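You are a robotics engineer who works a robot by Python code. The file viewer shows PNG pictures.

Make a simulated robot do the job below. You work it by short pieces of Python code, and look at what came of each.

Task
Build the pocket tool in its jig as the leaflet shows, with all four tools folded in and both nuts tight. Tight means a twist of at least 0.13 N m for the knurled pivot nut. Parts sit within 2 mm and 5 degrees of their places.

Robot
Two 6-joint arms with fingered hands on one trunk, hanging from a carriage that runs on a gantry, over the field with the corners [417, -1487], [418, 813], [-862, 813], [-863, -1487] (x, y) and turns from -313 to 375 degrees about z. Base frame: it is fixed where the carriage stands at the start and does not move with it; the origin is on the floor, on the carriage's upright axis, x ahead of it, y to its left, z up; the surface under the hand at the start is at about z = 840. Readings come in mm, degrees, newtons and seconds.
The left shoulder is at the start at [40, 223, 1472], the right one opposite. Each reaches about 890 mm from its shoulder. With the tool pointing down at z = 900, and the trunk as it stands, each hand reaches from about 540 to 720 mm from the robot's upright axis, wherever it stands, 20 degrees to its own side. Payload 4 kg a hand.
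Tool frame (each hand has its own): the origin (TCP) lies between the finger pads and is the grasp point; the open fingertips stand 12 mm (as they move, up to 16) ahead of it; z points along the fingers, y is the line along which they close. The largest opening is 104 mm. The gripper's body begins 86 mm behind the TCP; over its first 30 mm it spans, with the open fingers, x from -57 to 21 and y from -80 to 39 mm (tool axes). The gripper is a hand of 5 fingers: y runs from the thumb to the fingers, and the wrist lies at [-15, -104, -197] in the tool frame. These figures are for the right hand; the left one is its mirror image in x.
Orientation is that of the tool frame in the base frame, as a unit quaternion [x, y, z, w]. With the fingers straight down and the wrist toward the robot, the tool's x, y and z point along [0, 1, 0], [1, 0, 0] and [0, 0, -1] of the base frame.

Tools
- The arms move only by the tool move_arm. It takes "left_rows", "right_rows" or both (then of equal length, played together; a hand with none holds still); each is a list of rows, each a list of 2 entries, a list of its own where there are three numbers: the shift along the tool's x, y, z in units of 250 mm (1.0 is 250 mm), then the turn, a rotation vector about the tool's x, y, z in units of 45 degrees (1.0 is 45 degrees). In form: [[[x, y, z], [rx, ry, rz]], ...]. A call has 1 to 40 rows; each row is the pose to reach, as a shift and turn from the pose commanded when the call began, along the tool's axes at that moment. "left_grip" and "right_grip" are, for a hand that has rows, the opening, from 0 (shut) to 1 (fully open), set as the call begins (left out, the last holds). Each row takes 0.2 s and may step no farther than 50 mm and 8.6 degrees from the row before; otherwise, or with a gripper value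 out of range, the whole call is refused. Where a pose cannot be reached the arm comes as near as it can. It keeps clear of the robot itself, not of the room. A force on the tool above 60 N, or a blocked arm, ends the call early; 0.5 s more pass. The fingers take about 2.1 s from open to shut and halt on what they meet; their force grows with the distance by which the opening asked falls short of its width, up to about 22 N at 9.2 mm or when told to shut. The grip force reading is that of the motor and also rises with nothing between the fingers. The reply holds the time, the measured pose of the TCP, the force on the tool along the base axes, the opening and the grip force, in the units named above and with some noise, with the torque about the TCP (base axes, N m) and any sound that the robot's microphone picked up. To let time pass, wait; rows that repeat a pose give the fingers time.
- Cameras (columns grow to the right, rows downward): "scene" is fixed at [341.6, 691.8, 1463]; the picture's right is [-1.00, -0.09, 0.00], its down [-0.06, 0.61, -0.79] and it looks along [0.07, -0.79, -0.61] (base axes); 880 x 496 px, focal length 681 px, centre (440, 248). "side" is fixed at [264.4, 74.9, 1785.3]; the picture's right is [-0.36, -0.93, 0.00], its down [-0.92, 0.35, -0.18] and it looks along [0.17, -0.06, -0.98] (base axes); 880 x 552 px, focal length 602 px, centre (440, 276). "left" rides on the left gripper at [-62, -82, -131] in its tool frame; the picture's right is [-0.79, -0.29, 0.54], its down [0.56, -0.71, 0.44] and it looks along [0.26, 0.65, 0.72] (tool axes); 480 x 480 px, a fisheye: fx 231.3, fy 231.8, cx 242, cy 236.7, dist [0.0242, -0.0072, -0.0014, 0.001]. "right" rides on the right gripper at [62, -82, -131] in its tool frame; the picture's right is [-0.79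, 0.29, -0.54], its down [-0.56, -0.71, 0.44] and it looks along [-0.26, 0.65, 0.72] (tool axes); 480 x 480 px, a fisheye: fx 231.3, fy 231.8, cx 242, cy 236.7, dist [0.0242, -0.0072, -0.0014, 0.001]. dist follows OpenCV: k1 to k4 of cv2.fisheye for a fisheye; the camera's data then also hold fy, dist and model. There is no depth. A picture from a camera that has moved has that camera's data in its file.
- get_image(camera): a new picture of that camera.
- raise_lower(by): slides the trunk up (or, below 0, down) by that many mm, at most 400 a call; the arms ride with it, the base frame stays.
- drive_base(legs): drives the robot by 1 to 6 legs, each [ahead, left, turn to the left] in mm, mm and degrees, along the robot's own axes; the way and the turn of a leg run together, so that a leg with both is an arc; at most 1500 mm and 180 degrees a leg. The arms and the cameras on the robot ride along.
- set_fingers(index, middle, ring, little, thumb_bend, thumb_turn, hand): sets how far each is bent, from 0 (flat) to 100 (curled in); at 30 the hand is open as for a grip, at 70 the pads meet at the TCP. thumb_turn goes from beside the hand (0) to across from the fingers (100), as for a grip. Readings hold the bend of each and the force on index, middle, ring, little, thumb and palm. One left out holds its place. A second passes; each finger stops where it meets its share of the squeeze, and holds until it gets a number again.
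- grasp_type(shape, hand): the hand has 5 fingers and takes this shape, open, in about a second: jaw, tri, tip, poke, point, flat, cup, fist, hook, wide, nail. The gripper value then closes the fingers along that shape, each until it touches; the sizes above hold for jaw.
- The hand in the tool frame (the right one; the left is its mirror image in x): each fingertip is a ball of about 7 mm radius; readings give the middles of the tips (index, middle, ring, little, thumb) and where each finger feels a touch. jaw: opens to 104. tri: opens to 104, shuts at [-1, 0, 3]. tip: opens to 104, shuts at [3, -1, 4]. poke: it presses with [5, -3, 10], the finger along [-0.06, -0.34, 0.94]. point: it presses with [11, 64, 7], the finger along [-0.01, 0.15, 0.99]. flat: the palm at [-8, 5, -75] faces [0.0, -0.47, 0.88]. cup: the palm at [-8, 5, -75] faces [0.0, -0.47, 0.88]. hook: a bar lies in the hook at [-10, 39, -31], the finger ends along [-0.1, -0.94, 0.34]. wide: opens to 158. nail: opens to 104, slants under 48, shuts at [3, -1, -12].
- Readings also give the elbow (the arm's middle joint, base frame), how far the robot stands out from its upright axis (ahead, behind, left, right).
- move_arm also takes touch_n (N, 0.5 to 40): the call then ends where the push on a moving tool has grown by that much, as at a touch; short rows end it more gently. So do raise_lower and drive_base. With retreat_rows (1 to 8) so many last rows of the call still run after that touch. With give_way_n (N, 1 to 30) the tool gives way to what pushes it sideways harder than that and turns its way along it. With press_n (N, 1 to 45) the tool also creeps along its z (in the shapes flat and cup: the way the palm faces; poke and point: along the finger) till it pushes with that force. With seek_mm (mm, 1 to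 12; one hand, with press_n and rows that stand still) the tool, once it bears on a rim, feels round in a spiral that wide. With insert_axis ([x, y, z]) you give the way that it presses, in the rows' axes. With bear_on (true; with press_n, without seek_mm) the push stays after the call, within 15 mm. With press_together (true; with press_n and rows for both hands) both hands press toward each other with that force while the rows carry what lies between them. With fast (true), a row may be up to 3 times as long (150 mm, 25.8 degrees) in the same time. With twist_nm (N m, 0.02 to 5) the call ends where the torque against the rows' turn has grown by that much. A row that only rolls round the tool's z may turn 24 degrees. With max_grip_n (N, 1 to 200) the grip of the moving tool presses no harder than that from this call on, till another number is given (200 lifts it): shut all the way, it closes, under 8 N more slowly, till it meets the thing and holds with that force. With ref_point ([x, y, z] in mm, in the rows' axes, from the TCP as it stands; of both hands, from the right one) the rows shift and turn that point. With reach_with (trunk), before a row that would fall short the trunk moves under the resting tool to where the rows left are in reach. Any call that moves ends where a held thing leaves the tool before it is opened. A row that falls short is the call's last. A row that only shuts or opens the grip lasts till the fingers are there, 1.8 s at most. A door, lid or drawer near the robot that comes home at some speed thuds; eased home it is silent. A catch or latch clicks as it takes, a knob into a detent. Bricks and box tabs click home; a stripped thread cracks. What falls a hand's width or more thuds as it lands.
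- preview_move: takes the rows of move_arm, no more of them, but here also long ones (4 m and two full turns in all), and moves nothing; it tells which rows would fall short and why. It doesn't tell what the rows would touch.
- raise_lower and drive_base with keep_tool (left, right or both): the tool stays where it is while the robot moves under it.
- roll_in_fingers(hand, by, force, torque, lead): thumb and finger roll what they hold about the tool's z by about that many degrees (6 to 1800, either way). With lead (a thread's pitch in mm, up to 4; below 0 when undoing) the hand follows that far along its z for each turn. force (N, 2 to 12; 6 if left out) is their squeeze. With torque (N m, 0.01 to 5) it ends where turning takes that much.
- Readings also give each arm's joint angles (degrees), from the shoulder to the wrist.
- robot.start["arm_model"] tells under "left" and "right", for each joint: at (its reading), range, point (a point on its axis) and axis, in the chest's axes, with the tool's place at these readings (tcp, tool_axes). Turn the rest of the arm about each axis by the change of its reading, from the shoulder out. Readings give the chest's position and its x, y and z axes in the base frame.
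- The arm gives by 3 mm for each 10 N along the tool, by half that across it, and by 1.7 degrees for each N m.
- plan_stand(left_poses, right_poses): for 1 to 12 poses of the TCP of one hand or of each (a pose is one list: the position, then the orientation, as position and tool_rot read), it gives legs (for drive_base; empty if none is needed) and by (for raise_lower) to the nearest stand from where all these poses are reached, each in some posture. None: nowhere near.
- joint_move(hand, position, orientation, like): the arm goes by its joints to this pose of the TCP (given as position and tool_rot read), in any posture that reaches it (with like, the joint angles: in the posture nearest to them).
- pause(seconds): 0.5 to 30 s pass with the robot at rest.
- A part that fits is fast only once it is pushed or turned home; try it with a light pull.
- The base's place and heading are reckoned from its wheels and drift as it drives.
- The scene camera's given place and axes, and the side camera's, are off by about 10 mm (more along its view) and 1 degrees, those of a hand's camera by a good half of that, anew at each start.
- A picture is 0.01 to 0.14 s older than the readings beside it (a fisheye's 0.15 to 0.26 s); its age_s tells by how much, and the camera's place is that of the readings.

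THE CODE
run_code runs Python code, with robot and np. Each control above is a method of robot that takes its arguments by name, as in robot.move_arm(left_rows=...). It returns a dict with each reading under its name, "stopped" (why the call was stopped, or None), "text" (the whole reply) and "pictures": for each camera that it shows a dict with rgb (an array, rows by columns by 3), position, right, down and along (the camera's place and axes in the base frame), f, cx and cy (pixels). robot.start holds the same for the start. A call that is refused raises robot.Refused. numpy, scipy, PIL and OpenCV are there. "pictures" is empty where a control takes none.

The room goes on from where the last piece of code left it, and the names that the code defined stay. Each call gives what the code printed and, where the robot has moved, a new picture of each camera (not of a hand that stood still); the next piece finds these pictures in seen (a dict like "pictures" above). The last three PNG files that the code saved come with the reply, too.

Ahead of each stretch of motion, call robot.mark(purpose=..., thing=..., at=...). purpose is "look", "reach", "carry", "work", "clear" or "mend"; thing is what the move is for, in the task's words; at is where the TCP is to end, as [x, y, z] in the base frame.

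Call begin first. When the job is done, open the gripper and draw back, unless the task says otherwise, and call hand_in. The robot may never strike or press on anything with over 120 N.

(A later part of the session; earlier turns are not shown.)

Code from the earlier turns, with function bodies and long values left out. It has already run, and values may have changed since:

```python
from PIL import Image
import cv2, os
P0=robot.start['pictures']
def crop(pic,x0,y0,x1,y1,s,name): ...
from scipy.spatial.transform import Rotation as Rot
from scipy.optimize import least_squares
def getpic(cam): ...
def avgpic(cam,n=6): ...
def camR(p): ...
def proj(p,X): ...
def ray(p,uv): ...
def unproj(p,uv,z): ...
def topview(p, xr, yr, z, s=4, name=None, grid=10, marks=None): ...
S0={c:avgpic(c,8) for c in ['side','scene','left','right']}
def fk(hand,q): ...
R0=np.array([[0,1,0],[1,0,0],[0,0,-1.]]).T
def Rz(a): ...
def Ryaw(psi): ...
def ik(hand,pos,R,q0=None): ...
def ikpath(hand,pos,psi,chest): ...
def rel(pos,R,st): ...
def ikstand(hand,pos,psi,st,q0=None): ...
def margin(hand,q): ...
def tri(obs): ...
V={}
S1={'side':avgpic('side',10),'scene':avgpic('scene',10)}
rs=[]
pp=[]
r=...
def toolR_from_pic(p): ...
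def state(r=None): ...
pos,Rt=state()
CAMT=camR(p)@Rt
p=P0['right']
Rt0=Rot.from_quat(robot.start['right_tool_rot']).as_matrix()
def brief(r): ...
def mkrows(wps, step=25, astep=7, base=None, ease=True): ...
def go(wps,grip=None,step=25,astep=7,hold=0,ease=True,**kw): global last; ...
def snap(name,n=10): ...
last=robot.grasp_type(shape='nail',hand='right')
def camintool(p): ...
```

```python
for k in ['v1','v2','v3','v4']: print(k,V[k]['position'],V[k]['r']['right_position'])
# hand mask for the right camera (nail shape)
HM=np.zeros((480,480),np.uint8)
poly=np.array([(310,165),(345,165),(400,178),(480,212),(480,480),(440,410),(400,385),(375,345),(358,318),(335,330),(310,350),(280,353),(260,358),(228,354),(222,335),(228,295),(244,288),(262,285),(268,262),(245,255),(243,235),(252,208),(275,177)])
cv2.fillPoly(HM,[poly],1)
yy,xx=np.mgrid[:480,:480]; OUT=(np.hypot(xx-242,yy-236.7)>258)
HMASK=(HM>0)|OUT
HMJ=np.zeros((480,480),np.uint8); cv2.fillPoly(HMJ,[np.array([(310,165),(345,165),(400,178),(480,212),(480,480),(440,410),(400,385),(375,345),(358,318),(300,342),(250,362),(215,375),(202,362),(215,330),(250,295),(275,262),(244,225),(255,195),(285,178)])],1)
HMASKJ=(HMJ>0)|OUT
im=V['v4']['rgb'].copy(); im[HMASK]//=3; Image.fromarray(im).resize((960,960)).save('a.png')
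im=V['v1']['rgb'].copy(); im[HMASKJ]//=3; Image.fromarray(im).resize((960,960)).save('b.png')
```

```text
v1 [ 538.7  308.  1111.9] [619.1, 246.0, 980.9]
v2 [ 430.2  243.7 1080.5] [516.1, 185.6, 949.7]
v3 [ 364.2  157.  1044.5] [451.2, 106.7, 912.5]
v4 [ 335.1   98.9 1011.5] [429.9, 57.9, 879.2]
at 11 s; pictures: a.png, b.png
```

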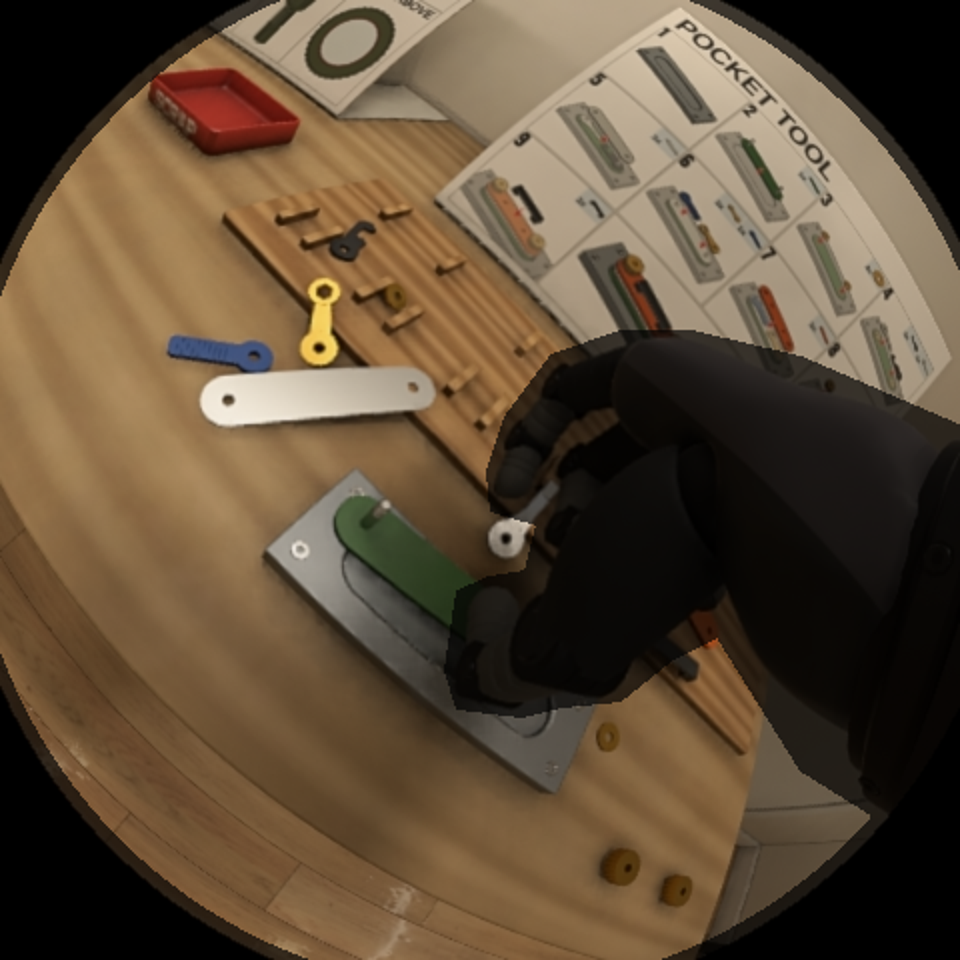

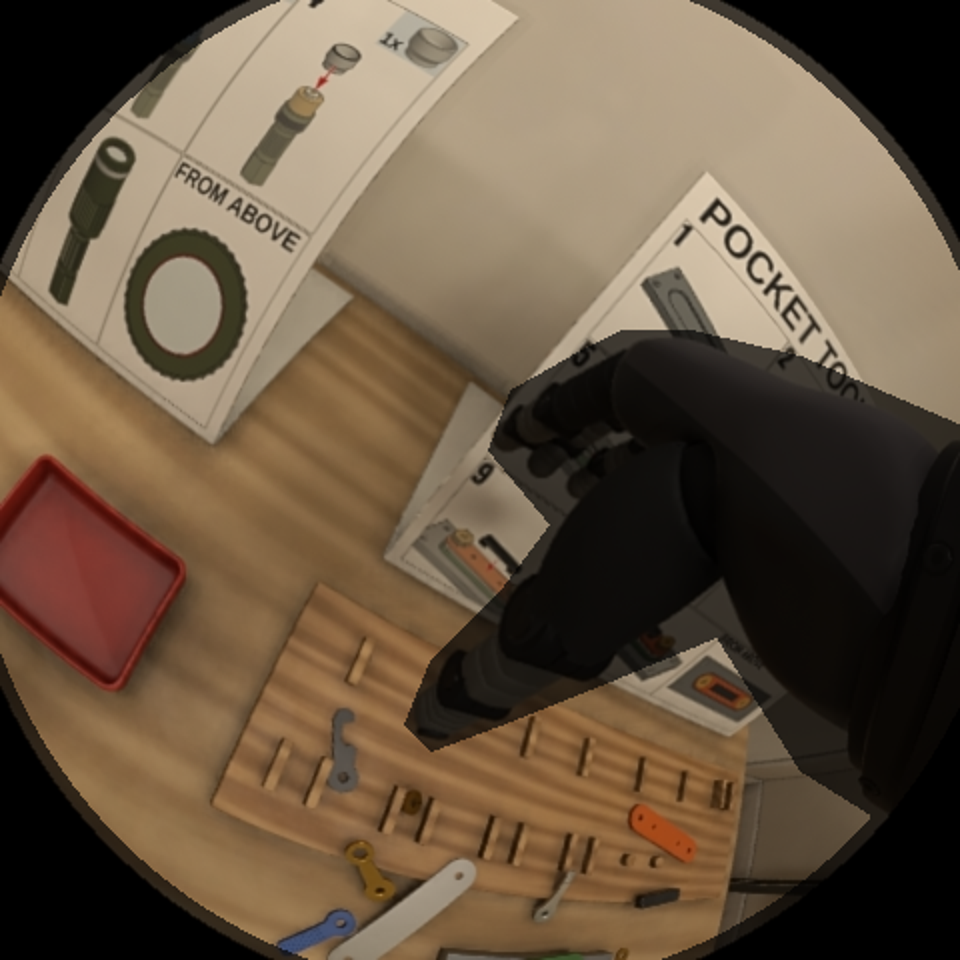

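```python
V['v0']=S0['right']; V['l0']=S0['left']; V['side']=S1['side']; V['scene']=S1['scene']
def tv1(k,u,v): return proj(V[k],np.array([640-v/2.8,360-u/2.8,843]))
def tv2(k,u,v): return proj(V[k],np.array([620-v/3,300-u/3,845]))
OB={}
def add(n,k,uv): OB.setdefault(n,{})[k]=np.array(uv,float)
man1={'o1':dict(side=(1122,219),scene=(1046,242),v0=(1060,214)),'o4':dict(side=(1361,289),scene=(1281,310),v0=(1308,283)),
'o2':dict(side=(1183,237),scene=(1104,259),v0=(1122,232)),'o3':dict(side=(1302,272),scene=(1222,292),v0=(1246,266)),
'wA':dict(side=(1220,592),scene=(1112,606)),'ln2':dict(side=(681,408),scene=(611,430),l0=(651,434)),'ln1':dict(side=(551,622),scene=(466,639),l0=(513,643)),
'fi':dict(side=(518,553),scene=(432,572),l0=(478,574)),'op':dict(side=(425,301),scene=(358,324),l0=(390,325)),
'sp':dict(side=(557,472),scene=(478,492),l0=(521,495)),'hex':dict(side=(490,409),scene=(433,430),l0=(459,434)),
'dr':dict(side=(915,470),scene=(829,489)),'n1':dict(side=(1339,751),scene=(1260,765)),'n2':dict(side=(1504,749),scene=(1422,760)),
'sFL':dict(side=(738,589),scene=(668,608)),'sNL':dict(side=(738,686),scene=(668,704)),'sFR':dict(side=(1128,592),scene=(1055,607)),'sNR':dict(side=(1128,688),scene=(1052,704))}
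for n,d in man1.items():
    for k,uv in d.items(): add(n,k,tv1(k,*uv))
man2={'o1':dict(v2=(983,160)),'o4':dict(v2=(1236,232),v3=(1241,228),v4=(1236,222)),'o2':dict(v2=(1046,179)),'o3':dict(v2=(1174,215),v3=(1178,209)),
'wA':dict(v2=(1050,555),v3=(1062,563),v4=(1063,567)),'ln2':dict(v2=(508,369),v3=(508,364),v4=(497,356)),'ln1':dict(v2=(361,596),v3=(369,601),v4=(366,602)),
'fi':dict(v2=(326,524),v3=(332,529),v4=(329,530)),'op':dict(v2=(229,253),v3=(223,246),v4=(207,238)),'sp':dict(v2=(370,438),v3=(372,439),v4=(366,437)),'hex':dict(v2=(304,369),v3=(296,359),v4=(278,349)),
'dr':dict(v2=(749,432),v4=(751,433)),'n1':dict(v2=(1210,729),v3=(1219,730),v4=(1217,727)),'n2':dict(v2=(1383,722),v3=(1393,723),v4=(1391,721)),
'sFL':dict(v2=(571,567),v3=(574,560)),'sNL':dict(v2=(573,667),v3=(575,666),v4=(566,662)),'sFR':dict(v2=(988,560),v3=(991,560),v4=(988,557)),'sNR':dict(v2=(984,665),v3=(993,663),v4=(989,662))}
for n,d in man2.items():
    for k,uv in d.items(): add(n,k,tv2(k,*uv))
for k,uv in dict(side=(163.5,14.5),l0=(223,114),v1=(353.5,86),v2=(333.6,39),v4=(340,4)).items(): add('LTL',k,uv)
for k,uv in dict(scene=(158,66),v0=(338,70),v4=(475,178)).items(): add('LTR',k,uv)
for k,uv in dict(side=(261.5,189),l0=(331.5,263.5),scene=(189,446),v1=(192.5,277),v2=(200,191.5),v4=(218,100.5)).items(): add('LBL',k,uv)
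for k,uv in dict(side=(500,104),v0=(187,252),scene=(291,225),v1=(367,367)).items(): add('LBR',k,uv)
for k,uv in dict(v1=(171.5,388.5),).items(): add('op',k,uv)
for k,uv in dict(v1=(229.5,438),).items(): add('ln2',k,uv)
def setpose(p,pos,Rc):
    q=dict(p); q['position']=np.array(pos); q['right'],q['down'],q['along']=Rc[0],Rc[1],Rc[2]; return q
def pert(p,x): return setpose(p,p['position']+x[:3]@camR(p),Rot.from_rotvec(np.radians(x[3:6])).as_matrix()@camR(p))
from scipy.sparse import lil_matrix
def runBA(OB,X0,views,hand,sig=0.4,pv=(1.2,0.12),x0=None):
    names=[n for n in OB if sum(k in views for k in OB[n])>=2]
    vi={k:i for i,k in enumerate(views)}; nv=len(views)
    obs={k:[(j,OB[n][k]) for j,n in enumerate(names) if k in OB[n]] for k in views}
    oi={k:np.array([o[0] for o in obs[k]],int) for k in views}; ou={k:np.array([o[1] for o in obs[k]]).reshape(-1,2) for k in views}
    def cams(x): return {k:pert(pert(V[k],x[:6]) if k in hand or k=='v0' else V[k],x[6+6*vi[k]:12+6*vi[k]]) for k in views}
    def f(x):
        C=cams(x); X=x[6+6*nv:].reshape(-1,3); out=[x[:6]/[4,4,4,.5,.5,.5]]
        for k in views:
            s=[pv[0]]*3+[pv[1]]*3 if k in hand else ([5,5,5,.5,.5,.5] if k in('v0','l0') else [15,15,15,1.5,1.5,1.5])
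            out.append(x[6+6*vi[k]:12+6*vi[k]]/s)
            e=(proj(C[k],X[oi[k]])-ou[k])/sig; m=np.linalg.norm(e,axis=1,keepdims=True)+1e-9
            out.append((e*np.sqrt(2*np.log1p(m**2/2))/m).ravel())
        return np.concatenate(out)
    x=np.r_[np.zeros(6+6*nv) if x0 is None else x0,np.array([X0[n] for n in names]).ravel()]
    N=len(f(x)); J=lil_matrix((N,len(x)),dtype=int); J[:6,:6]=1; r0=6
    for k in views:
        c=slice(6+6*vi[k],12+6*vi[k]); J[r0:r0+6,c]=1; r0+=6
        for j in oi[k]:
            J[r0:r0+2,:6]=1; J[r0:r0+2,c]=1; J[r0:r0+2,6+6*nv+3*j:9+6*nv+3*j]=1; r0+=2
    from scipy.optimize._numdiff import approx_derivative,group_columns
    grp=group_columns(J); lam=1e-3; r=f(x)
    import scipy.sparse as sp
    for it in range(60):
        Jm=approx_derivative(f,x,method='2-point',abs_step=1e-5,f0=r,sparsity=(J,grp)).tocsr(); H=(Jm.T@Jm).toarray(); g=Jm.T@r
        for tr in range(10):
            dx=-np.linalg.solve(H+lam*np.diag(np.diag(H))*1e-2+1e-9*np.eye(len(x)),g); r2=f(x+dx)
            if r2@r2<r@r: lam/=5; break
            lam*=10
        done=(r@r-r2@r2)<1e-3
        if r2@r2<r@r: x=x+dx; r=r2
        if done: break
    C=cams(x); X=x[6+6*nv:].reshape(-1,3)
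    for k in views:
        e=np.linalg.norm(proj(C[k],X[oi[k]])-ou[k],axis=1); print(k,len(e),'med',np.median(e).round(2),'max',e.max().round(2),'d',x[6+6*vi[k]:12+6*vi[k]])
    cov=np.linalg.inv(H+1e-9*np.eye(len(x))); print('handeye',x[:6],'+-',np.sqrt(np.diag(cov)[:6]))
    return C,dict(zip(names,X)),x[:6+6*nv]
X0={n:tri([(V[k],uv) for k,uv in d.items()]) for n,d in OB.items()}
views=['v0','v1','v2','v3','v4','l0','side','scene']; hand=['v1','v2','v3','v4']
C,X,xb=runBA(OB,X0,views,hand,sig=5)
C,X,xb=runBA(OB,X,views,hand,sig=0.4,x0=xb)
for n in X: print(n,X[n])
```

```text
v0 6 med 0.41 max 1.24 d [-0.22 -0.41  1.31  0.   -0.01  0.02]
v1 5 med 0.93 max 2.41 d [-0.06  0.15 -0.1   0.01  0.   -0.  ]
v2 20 med 0.42 max 1.09 d [ 0.26  0.03 -0.06  0.01 -0.01  0.01]
v3 15 med 0.43 max 1.07 d [-0.25 -0.24 -0.04 -0.01  0.01 -0.01]
v4 17 med 0.35 max 1.45 d [-0.02  0.23 -0.    0.01 -0.   -0.  ]
l0 8 med 1.06 max 1.24 d [-1.45 -2.28  2.76 -0.16  0.2   0.08]
side 21 med 0.27 max 0.85 d [-3.05  1.38 -0.18  0.16  0.63  0.42]
scene 21 med 0.57 max 1.06 d [ 0.53 -5.99  0.18 -0.42  0.32 -0.23]
handeye [-0.76  1.72 -1.36  0.29 -0.07  0.05] +- [3.42 3.46 3.5  0.42 0.44 0.37]
v0 6 med 0.11 max 0.53 d [-1.43 -0.61  2.41  0.15 -0.31  0.15]
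v1 5 med 0.26 max 2.29 d [-0.15  0.24 -0.45 -0.01  0.02  0.  ]
v2 20 med 0.14 max 1.01 d [ 0.53 -0.04  0.41  0.01  0.02  0.08]
v3 15 med 0.11 max 0.55 d [-0.58 -0.66 -0.09 -0.   -0.02 -0.02]
v4 17 med 0.13 max 0.71 d [ 0.11  0.58 -0.18  0.04 -0.03 -0.07]
l0 8 med 0.14 max 0.47 d [-0.04 -3.4   3.4  -0.    0.43  0.14]
side 21 med 0.12 max 0.42 d [ 0.57  7.03 -2.15 -0.16  0.77  0.37]
scene 21 med 0.13 max 0.7 d [  0.93 -10.92  -2.68  -0.18   0.28  -0.18]
handeye [-1.99  0.93 -1.82  0.62 -0.42  0.17] +- [3.07 3.01 2.94 0.25 0.31 0.24]
o1 [560.04 -26.02 850.5 ]
o4 [ 535.88 -110.42  850.57]
o2 [553.86 -47.15 850.47]
o3 [541.85 -89.34 850.76]
wA [430.23 -63.1  839.07]
ln2 [492.02 130.47 849.78]
ln1 [417.42 176.82 841.7 ]
fi [441.85 189.   841.62]
op [529.85 222.08 849.96]
sp [470.35 174.85 844.98]
hex [491.01 198.17 853.41]
dr [471.91  46.96 844.84]
n1 [ 371.76 -104.07  849.44]
n2 [ 373.48 -162.51  849.4 ]
sFL [428.02 109.47 849.27]
sNL [393.9  109.12 849.18]
sFR [428.14 -29.17 848.97]
sNR [393.79 -29.34 848.75]
LTL [ 813.95  249.38 1106.21]
LTR [ 813.87 -168.91 1105.01]
LBL [664.82 249.98 843.54]
LBR [ 663.98 -169.49  846.37]
at 11 s; pictures: none, as the robot has not moved
```

```python
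sc4=avgpic('scene',12); sd4=avgpic('side',8)
def withcam(pic,cam): 
    q=dict(cam); q['rgb']=pic['rgb']; q['f32']=pic.get('f32'); return q
def zoom(p,c,hw,s,name=None,pts=None,circ=None,lines=None,gamma=1.0):
    x0=int(round(c[0]-hw[0])); y0=int(round(c[1]-hw[1]))
    M=np.array([[s,0,-s*x0],[0,s,-s*y0]],float)
    src=p['f32'] if p.get('f32') is not None else p['rgb'].astype(np.float32)
    im=cv2.warpAffine(src,M,(int(2*hw[0]*s),int(2*hw[1]*s)),flags=cv2.INTER_CUBIC)
    im=(np.clip(im/255,0,1)**gamma*255).astype(np.uint8)
    T=lambda uv:(np.asarray(uv)-[x0,y0])*s
    for x in range(int(np.ceil(x0/10)*10),int(x0+2*hw[0]),10): u=int((x-x0)*s); cv2.line(im,(u,0),(u,6),(0,255,255),1); cv2.putText(im,str(x),(u-12,18),0,0.4,(0,255,255),1)
    for y in range(int(np.ceil(y0/10)*10),int(y0+2*hw[1]),10): v=int((y-y0)*s); cv2.line(im,(0,v),(6,v),(0,255,255),1); cv2.putText(im,str(y),(8,v+4),0,0.4,(0,255,255),1)
    if pts is not None:
        for P_ in pts: cv2.drawMarker(im,tuple(np.round(T(proj(p,P_))).astype(int).tolist()),(255,0,255),cv2.MARKER_CROSS,9,1)
    if circ is not None:
        for P_,r_ in circ:
            d=np.array(P_)-p['position']; d/=np.linalg.norm(d); a=np.cross(d,[0.3,0.2,1]); a/=np.linalg.norm(a); b=np.cross(d,a); t=np.linspace(0,2*np.pi,24)[:,None]
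            for q in T(proj(p,P_+r_*(np.cos(t)*a+np.sin(t)*b))): cv2.circle(im,tuple(np.round(q).astype(int).tolist()),1,(0,255,0),-1)
    if lines is not None:
        for L in lines:
            for q in T(proj(p,L)): cv2.circle(im,tuple(np.round(q).astype(int).tolist()),1,(255,0,255),-1)
    if name: Image.fromarray(im).save(name)
    return im
CAMP=np.array([62,-82,-131.])
def toolpose(c,he):
    # tool pose from an estimated camera pose and the hand-eye correction
    Rn=Rot.from_rotvec(np.radians(he[3:6])).as_matrix().T@camR(c); pn=c['position']-he[:3]@Rn
    Rt=Rn.T@CAMT; return pn-Rt@CAMP,Rt
tp,tR=toolpose(C['v4'],xb[:6]); print(tp)
tips=[tp+tR@np.array(t) for t in [(7.85,23.7,-11.5),(-0.15,-25.9,-12.3)]]; print(tips)
zoom(C['v4'],(255,280),(55,75),8,'a.png',pts=tips,circ=[(t,7) for t in tips],gamma=0.7)
zoom(withcam(sc4,C['scene']),(420,300),(60,40),12,'b.png',pts=tips,circ=[(t,7) for t in tips],gamma=0.7)
```

```text
[428.96  57.71 880.33]
[array([450.07,  71.14, 891.71]), array([403.91,  51.31, 892.73])]
at 11 s; pictures: a.png, b.png
```

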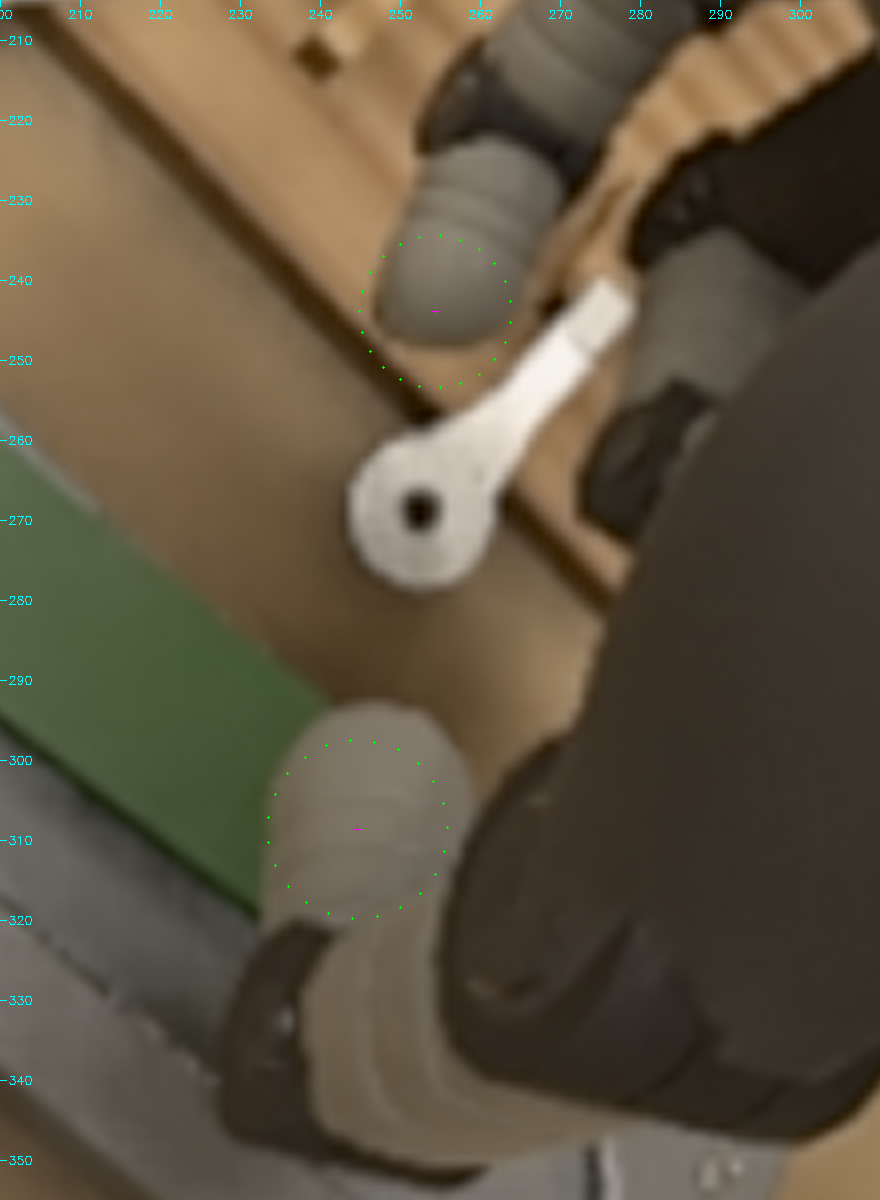

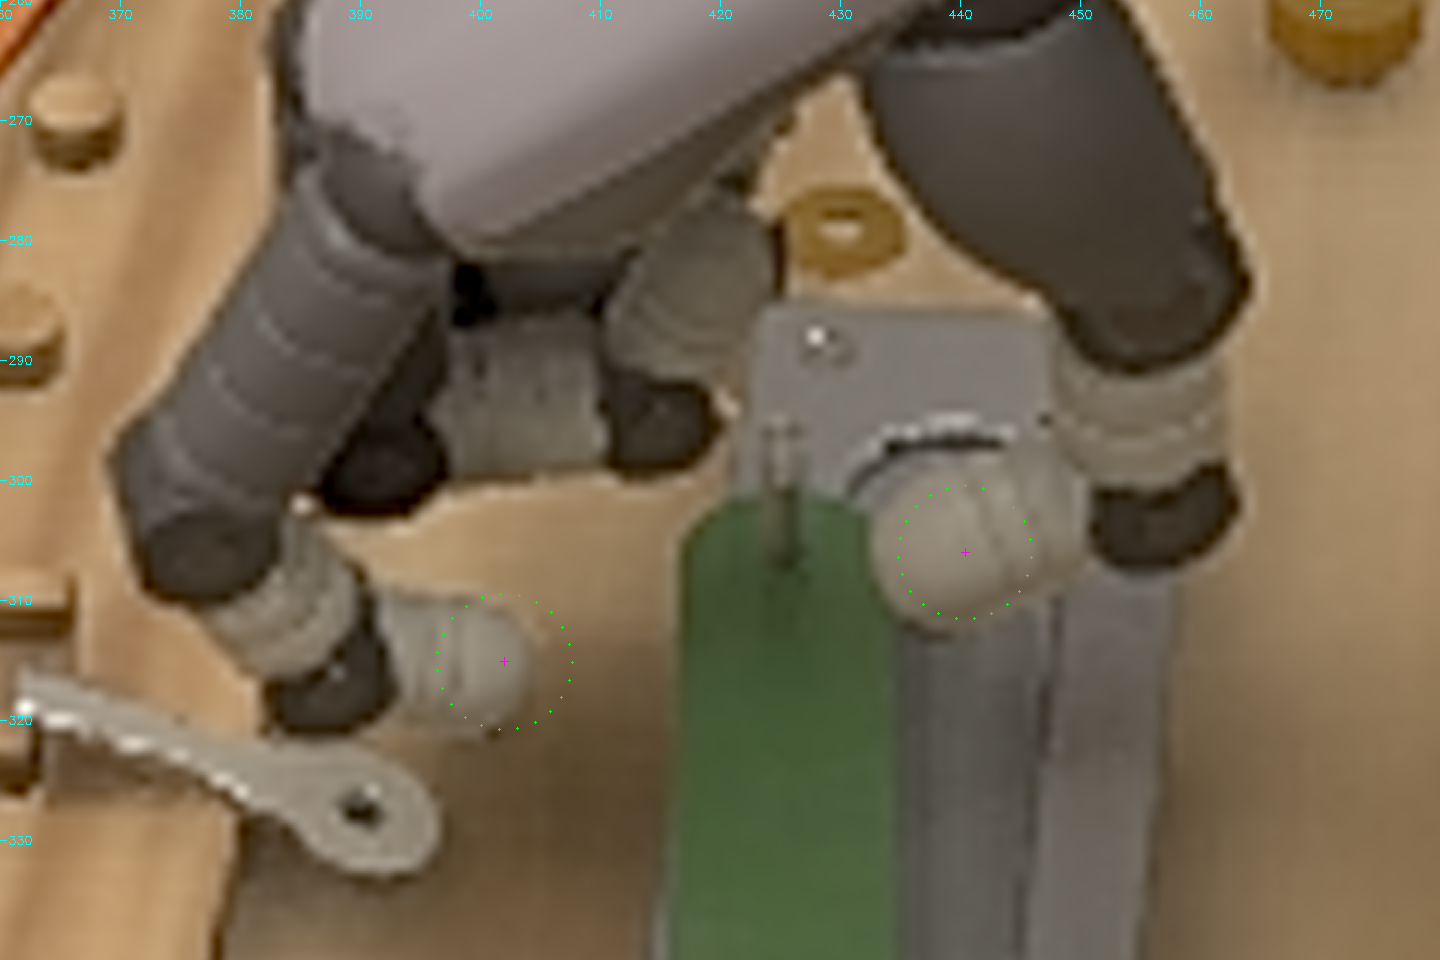

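```python
ti=tri([(C['v4'],(255.8,239.2)),(C['scene'],(398.8,315.6))]); tt=tri([(C['v4'],(246,305.3)),(C['scene'],(439,306.2))])
print(ti,tt,np.linalg.norm(ti-tt))
for t in (ti,tt): print(proj(C['v4'],t),proj(C['scene'],t),tR.T@(t-tp))
topview(C['v3'],(375,460),(-50,130),848,8,'a.png',10)
topview(C['v4'],(375,460),(-50,130),848,8,'b.png',10)
topview(C['v2'],(375,460),(-50,130),848,8,'c.png',10)
```

```text
[453.97  72.6  892.08] [405.79  52.06 893.16] 52.39080160357831
[255.58 239.3 ] [398.73 315.51] [  8.31  27.85 -11.89]
[245.61 305.5 ] [438.85 306.07] [  0.13 -23.9  -12.73]
at 11 s; pictures: a.png, b.png, c.png
```

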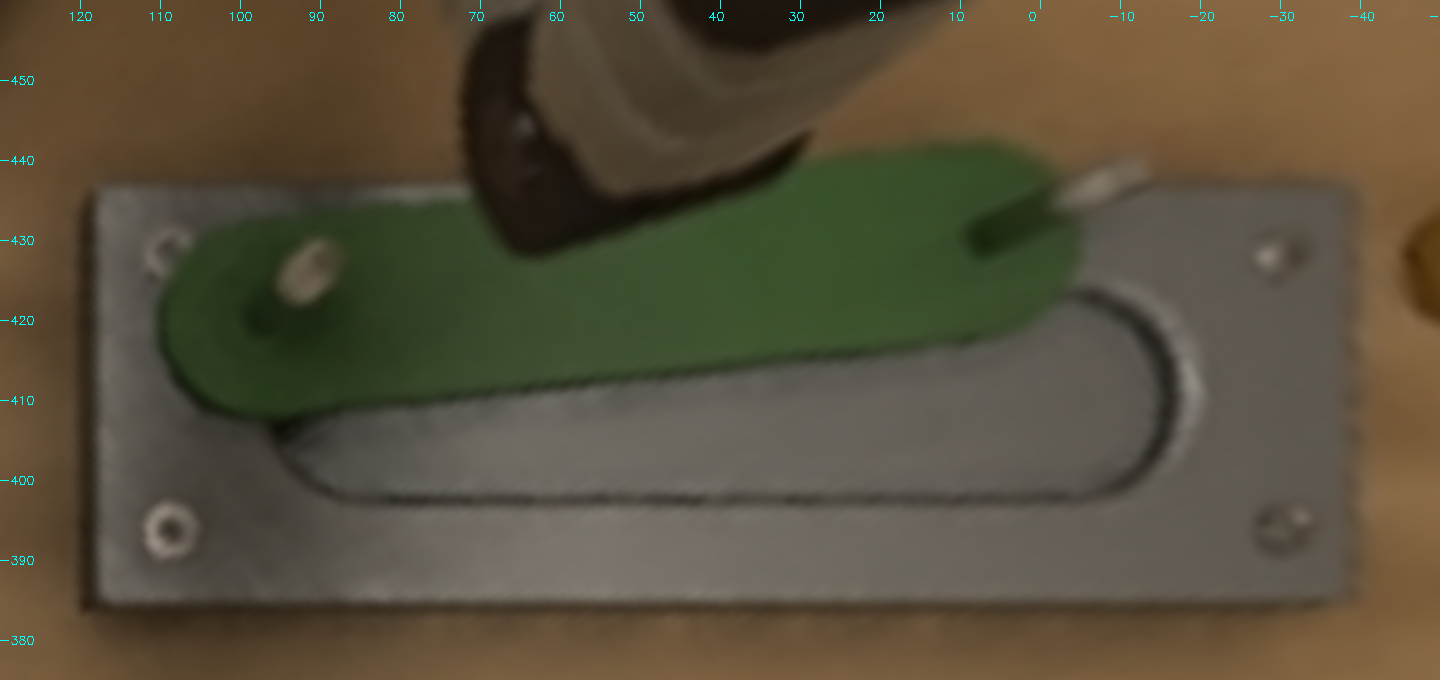

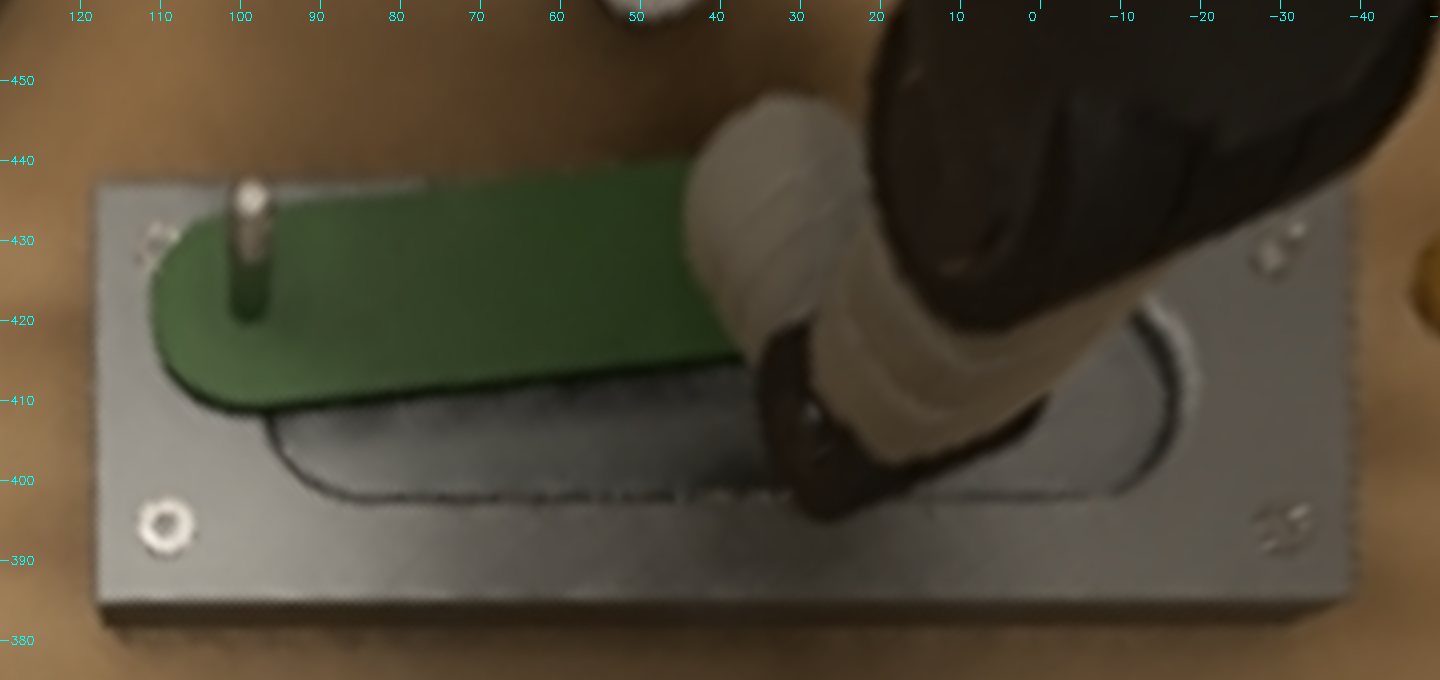

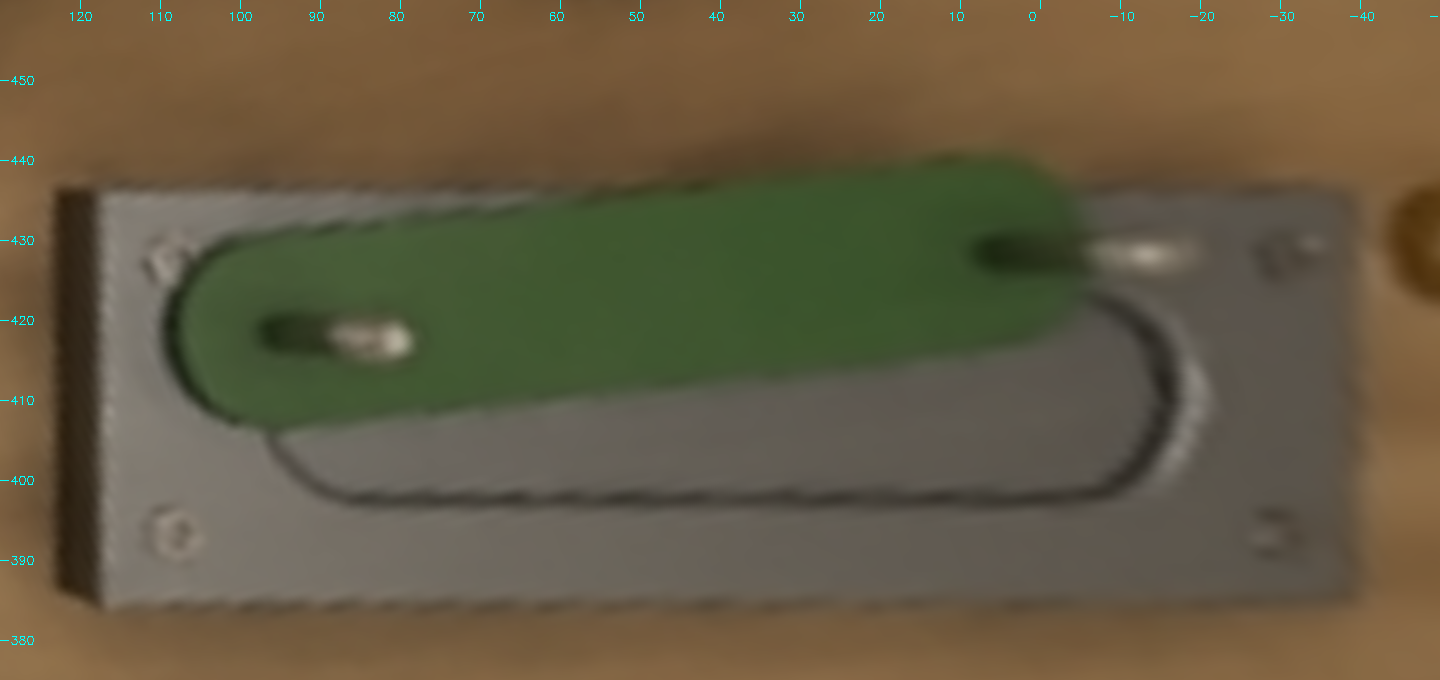

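```python
HE=xb[:6].copy()
prev=None
for k in ['v1','v2','v3','v4']:
    a,Ra=toolpose(C[k],HE); b,Rb=toolpose(V[k],np.zeros(6))
    print(k,'BA',a,Rot.from_matrix(Ra@R0.T).as_euler('xyz',degrees=True),'cam',b,Rot.from_matrix(Rb@R0.T).as_euler('xyz',degrees=True),'' if prev is None else a-prev); prev=a
from scipy.ndimage import map_coordinates, gaussian_filter1d
def samp(p,uv):
    src=p['f32'] if p.get('f32') is not None else p['rgb'].astype(np.float32)
    sh=uv.shape[:-1]; u=uv.reshape(-1,2).astype(np.float32)
    out=np.stack([map_coordinates(src[...,c],[u[:,1],u[:,0]],order=3,mode='nearest') for c in range(3)],-1)
    return out.reshape(sh+(3,))
def stadium(L,r,ds=1.5):
    # along local x, hole centres at +-L/2; points and outward normals
    P=[];N=[]
    for s in (1,-1):
        for x in np.linspace(-L/2,L/2,int(L/ds))[1:-1]: P.append((x,s*r)); N.append((0,s))
        for a in np.linspace(-np.pi/2,np.pi/2,int(np.pi*12/ds)): P.append((s*(L/2+r*np.cos(a)),r*np.sin(a))); N.append((s*np.cos(a),np.sin(a)))
    return np.array(P),np.array(N)
def circle(r,c=(0,0),n=36,inward=False):
    a=np.arange(n)*2*np.pi/n; N=np.c_[np.cos(a),np.sin(a)]; return np.array(c)+r*N,(-N if inward else N)
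def rect(a,b,ds=1.5):
    P=[];N=[]
    for s in (1,-1):
        for x in np.linspace(-a/2,a/2,100)[2:-2]: P.append((x,s*b/2)); N.append((0,s))
        for y in np.linspace(-b/2,b/2,34)[2:-2]: P.append((s*a/2,y)); N.append((s,0))
    return np.array(P),np.array(N)
def partR(yaw,pitch=0,roll=0): return Rot.from_euler('ZYX',[yaw,-pitch,roll],degrees=True).as_matrix()  # pitch>0: local +x end is up
def place(P,pose): return np.c_[P,np.zeros(len(P))]@partR(*pose[3:6]).T+pose[:3]
def edges(p,Xs,Xn,rng=2.5,mask=None,thr=4):
    u=proj(p,Xs); un=proj(p,Xn['out'])-u; ut=proj(p,Xn['tan'])-u
    n=np.c_[-ut[:,1],ut[:,0]]; n/=np.linalg.norm(n,axis=1,keepdims=True); n*=np.sign((n*un).sum(1))[:,None]
    t=np.arange(-rng-1,rng+1.01,0.25); tg=np.c_[-n[:,1],n[:,0]]
    prof=np.mean([samp(p,u[:,None]+t[None,:,None]*n[:,None]+o*tg[:,None]) for o in(-0.7,0,0.7)],axis=0)
    g=np.linalg.norm(gaussian_filter1d(prof,1.5,axis=1,order=1),axis=2)*4
    H,W=p['rgb'].shape[:2]; ok=(u[:,0]>4)&(u[:,0]<W-5)&(u[:,1]>4)&(u[:,1]<H-5)
    if mask is not None: ok&=~mask[np.clip(u[:,1].round().astype(int),0,H-1),np.clip(u[:,0].round().astype(int),0,W-1)]
    d=np.zeros(len(u))
    for i in range(len(u)):
        gi=g[i]; pk=[j for j in range(4,len(t)-4) if gi[j]>=gi[j-1] and gi[j]>gi[j+1] and gi[j]>thr]
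        if not pk: ok[i]=False; continue
        mx=max(gi[j] for j in pk); j=[j for j in pk if gi[j]>0.45*mx][0]
        d[i]=t[j]+0.25*0.5*(gi[j-1]-gi[j+1])/(gi[j-1]-2*gi[j]+gi[j+1])
    return u+d[:,None]*n,n,ok
def fitmodel(model,x0,free,cams,masks=None,rngs=(3,2,1.5,1.2),prior=None,verbose=True,sig=0.25):
    # model(x)->(P2d,N2d); x[:6] pose
    x=np.array(x0,float); free=list(free); x00=x.copy()
    for rng in rngs:
        P,N=model(x); Xs=place(P,x); Xn={'out':place(P+0.1*N,x),'tan':place(P+0.1*np.c_[-N[:,1],N[:,0]],x)}
        E=[edges(c,Xs,Xn,rng,(masks[i] if masks else None)) for i,c in enumerate(cams)]
        def res(z):
            y=x.copy(); y[free]=z; Xs=place(model(y)[0],y)
            return [((proj(c,Xs)-e[0])*e[1]).sum(1)[e[2]] for c,e in zip(cams,E)],y
        def f(z):
            rr,y=res(z); e=np.concatenate(rr)/sig; e=np.sign(e)*np.sqrt(2*np.log1p(e**2/2))*0.6
            if prior: e=np.r_[e,[(y[i]-x00[i])/s for i,s in prior.items()]]
            return e
        s=least_squares(f,x[free]); x[free]=s.x
    if verbose:
        try: sd=np.sqrt(np.diag(np.linalg.inv(s.jac.T@s.jac)))
        except Exception: sd=None
        print('fit',x,'sd',sd,[(len(q),round(float(np.median(np.abs(q))),2)) for q in res(s.x)[0] if len(q)])
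    return x
mjig=lambda x:rect(x[6],x[7]); mplate=lambda x:stadium(x[6],x[7])
cs=[C[k] for k in ['v2','v3','v4','side','scene']]; ms=[HMASK]*3+[None,None]
JIG=fitmodel(mjig,[411,40,848,90,0,0,156,52],range(8),cs,ms)
GR=fitmodel(mplate,[425,52,851,96,0,0,90,12],range(8),cs,ms)
LN=fitmodel(mplate,[454.7,153.6,845.7,-31.8,5.2,0,88,12],range(8),cs,ms)
OR=fitmodel(mplate,[548,-68,850.5,74,0,0,88,12],range(8),cs+[C['v0'],C['v1']],ms+[HMASKJ]*2)
```

```text
v1 BA [619.33 245.08 980.99] [-0.06  0.08 -0.63] cam [619.82 244.9  980.87] [-0.08  0.08 -0.65] 
v2 BA [515.08 184.48 949.56] [ 0.19 -0.17  1.95] cam [514.64 184.96 949.56] [ 0.23 -0.21  1.88] [-104.25  -60.6   -31.43]
v3 BA [453.92 107.33 913.58] [-0.25  0.16  8.04] cam [453.77 106.49 913.52] [-0.25  0.18  8.06] [-61.16 -77.15 -35.98]
v4 BA [428.96  57.71 880.33] [-0.2   0.22 14.09] cam [429.4   58.28 880.4 ] [-0.21  0.23 14.17] [-24.96 -49.62 -33.25]
fit [410.31  40.13 849.04  90.02  -0.26  -2.1  155.37  50.82] sd [0.03 0.07 0.09 0.03 0.08 0.22 0.14 0.06] [(230, 0.22), (201, 0.13), (189, 0.08), (244, 0.06), (218, 0.22)]
Traceback (most recent call last):
  File "code17", line 67, in <module>
    GR=fitmodel(mplate,[425,52,851,96,0,0,90,12],range(8),cs,ms)
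  File "code17", line 58, in fitmodel
    s=least_squares(f,x[free]); x[free]=s.x
  File "code17", line 55, in f
    rr,y=res(z); e=np.concatenate(rr)/sig; e=np.sign(e)*np.sqrt(2*np.log1p(e**2/2))*0.6
         ~~~^^^
  File "code17", line 53, in res
    return [((proj(c,Xs)-e[0])*e[1]).sum(1)[e[2]] for c,e in zip(cams,E)],y
              ~~~~~~~~~~^~~~~
ValueError: operands could not be broadcast together with shapes (158,2) (166,2)
at 11 s; pictures: none, as the robot has not moved
```

```python
def stadium(L,r,n=58,m=25):
    P=[];N=[]
    for s in (1,-1):
        for x in np.linspace(-L/2,L/2,n)[1:-1]: P.append((x,s*r)); N.append((0,s))
        for a in np.linspace(-np.pi/2,np.pi/2,m): P.append((s*(L/2+r*np.cos(a)),r*np.sin(a))); N.append((s*np.cos(a),np.sin(a)))
    return np.array(P),np.array(N)
JIG=fitmodel(mjig,[411,40,848,90,0,0,156,52],[0,1,2,3,6,7],cs,ms)
GR=fitmodel(mplate,[425,52,851,96,0,0,90,12],range(8),cs,ms)
LN=fitmodel(mplate,[454.7,153.6,845.7,-31.8,5.2,0,88,12],range(8),cs,ms)
OR=fitmodel(mplate,[548,-68,850.5,74,0,0,88,12],range(8),cs+[C['v0'],C['v1']],ms+[HMASKJ]*2)
ol=lambda m,x:place(m(x)[0],x)
L=[ol(mjig,JIG),ol(mplate,GR),ol(mplate,LN)]
zoom(C['v4'],(190,270),(100,100),7,'a.png',lines=L,gamma=0.7)
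zoom(C['v2'],(240,400),(100,70),7,'b.png',lines=L,gamma=0.7)
zoom(C['scene'],(410,355),(70,75),8,'c.png',lines=L,gamma=0.7)
```

```text
fit [410.39  40.04 848.46  90.07   0.     0.   155.52  51.07] sd [0.03 0.06 0.08 0.03 0.1  0.05] [(233, 0.23), (198, 0.09), (182, 0.09), (242, 0.07), (220, 0.21)]
fit [423.42  55.09 853.31  96.1    0.21   1.43  87.83  12.19] sd [0.04 0.1  0.11 0.06 0.16 0.49 0.23 0.04] [(162, 0.25), (125, 0.46), (90, 0.22), (162, 0.34), (161, 0.13)]
fit [454.54 153.56 845.76 -31.87   5.13   3.99  87.84  12.27] sd [0.05 0.04 0.05 0.04 0.09 0.23 0.13 0.02] [(141, 0.07), (162, 0.09), (162, 0.12), (162, 0.12), (162, 0.05)]
fit [547.76 -68.5  850.41  74.12  -0.08   0.81  87.51  12.01] sd [0.04 0.08 0.08 0.07 0.11 0.45 0.19 0.05] [(145, 0.1), (50, 0.12), (12, 0.16), (161, 0.15), (132, 0.27), (162, 0.09), (162, 0.2)]
at 11 s; pictures: a.png, b.png, c.png
```

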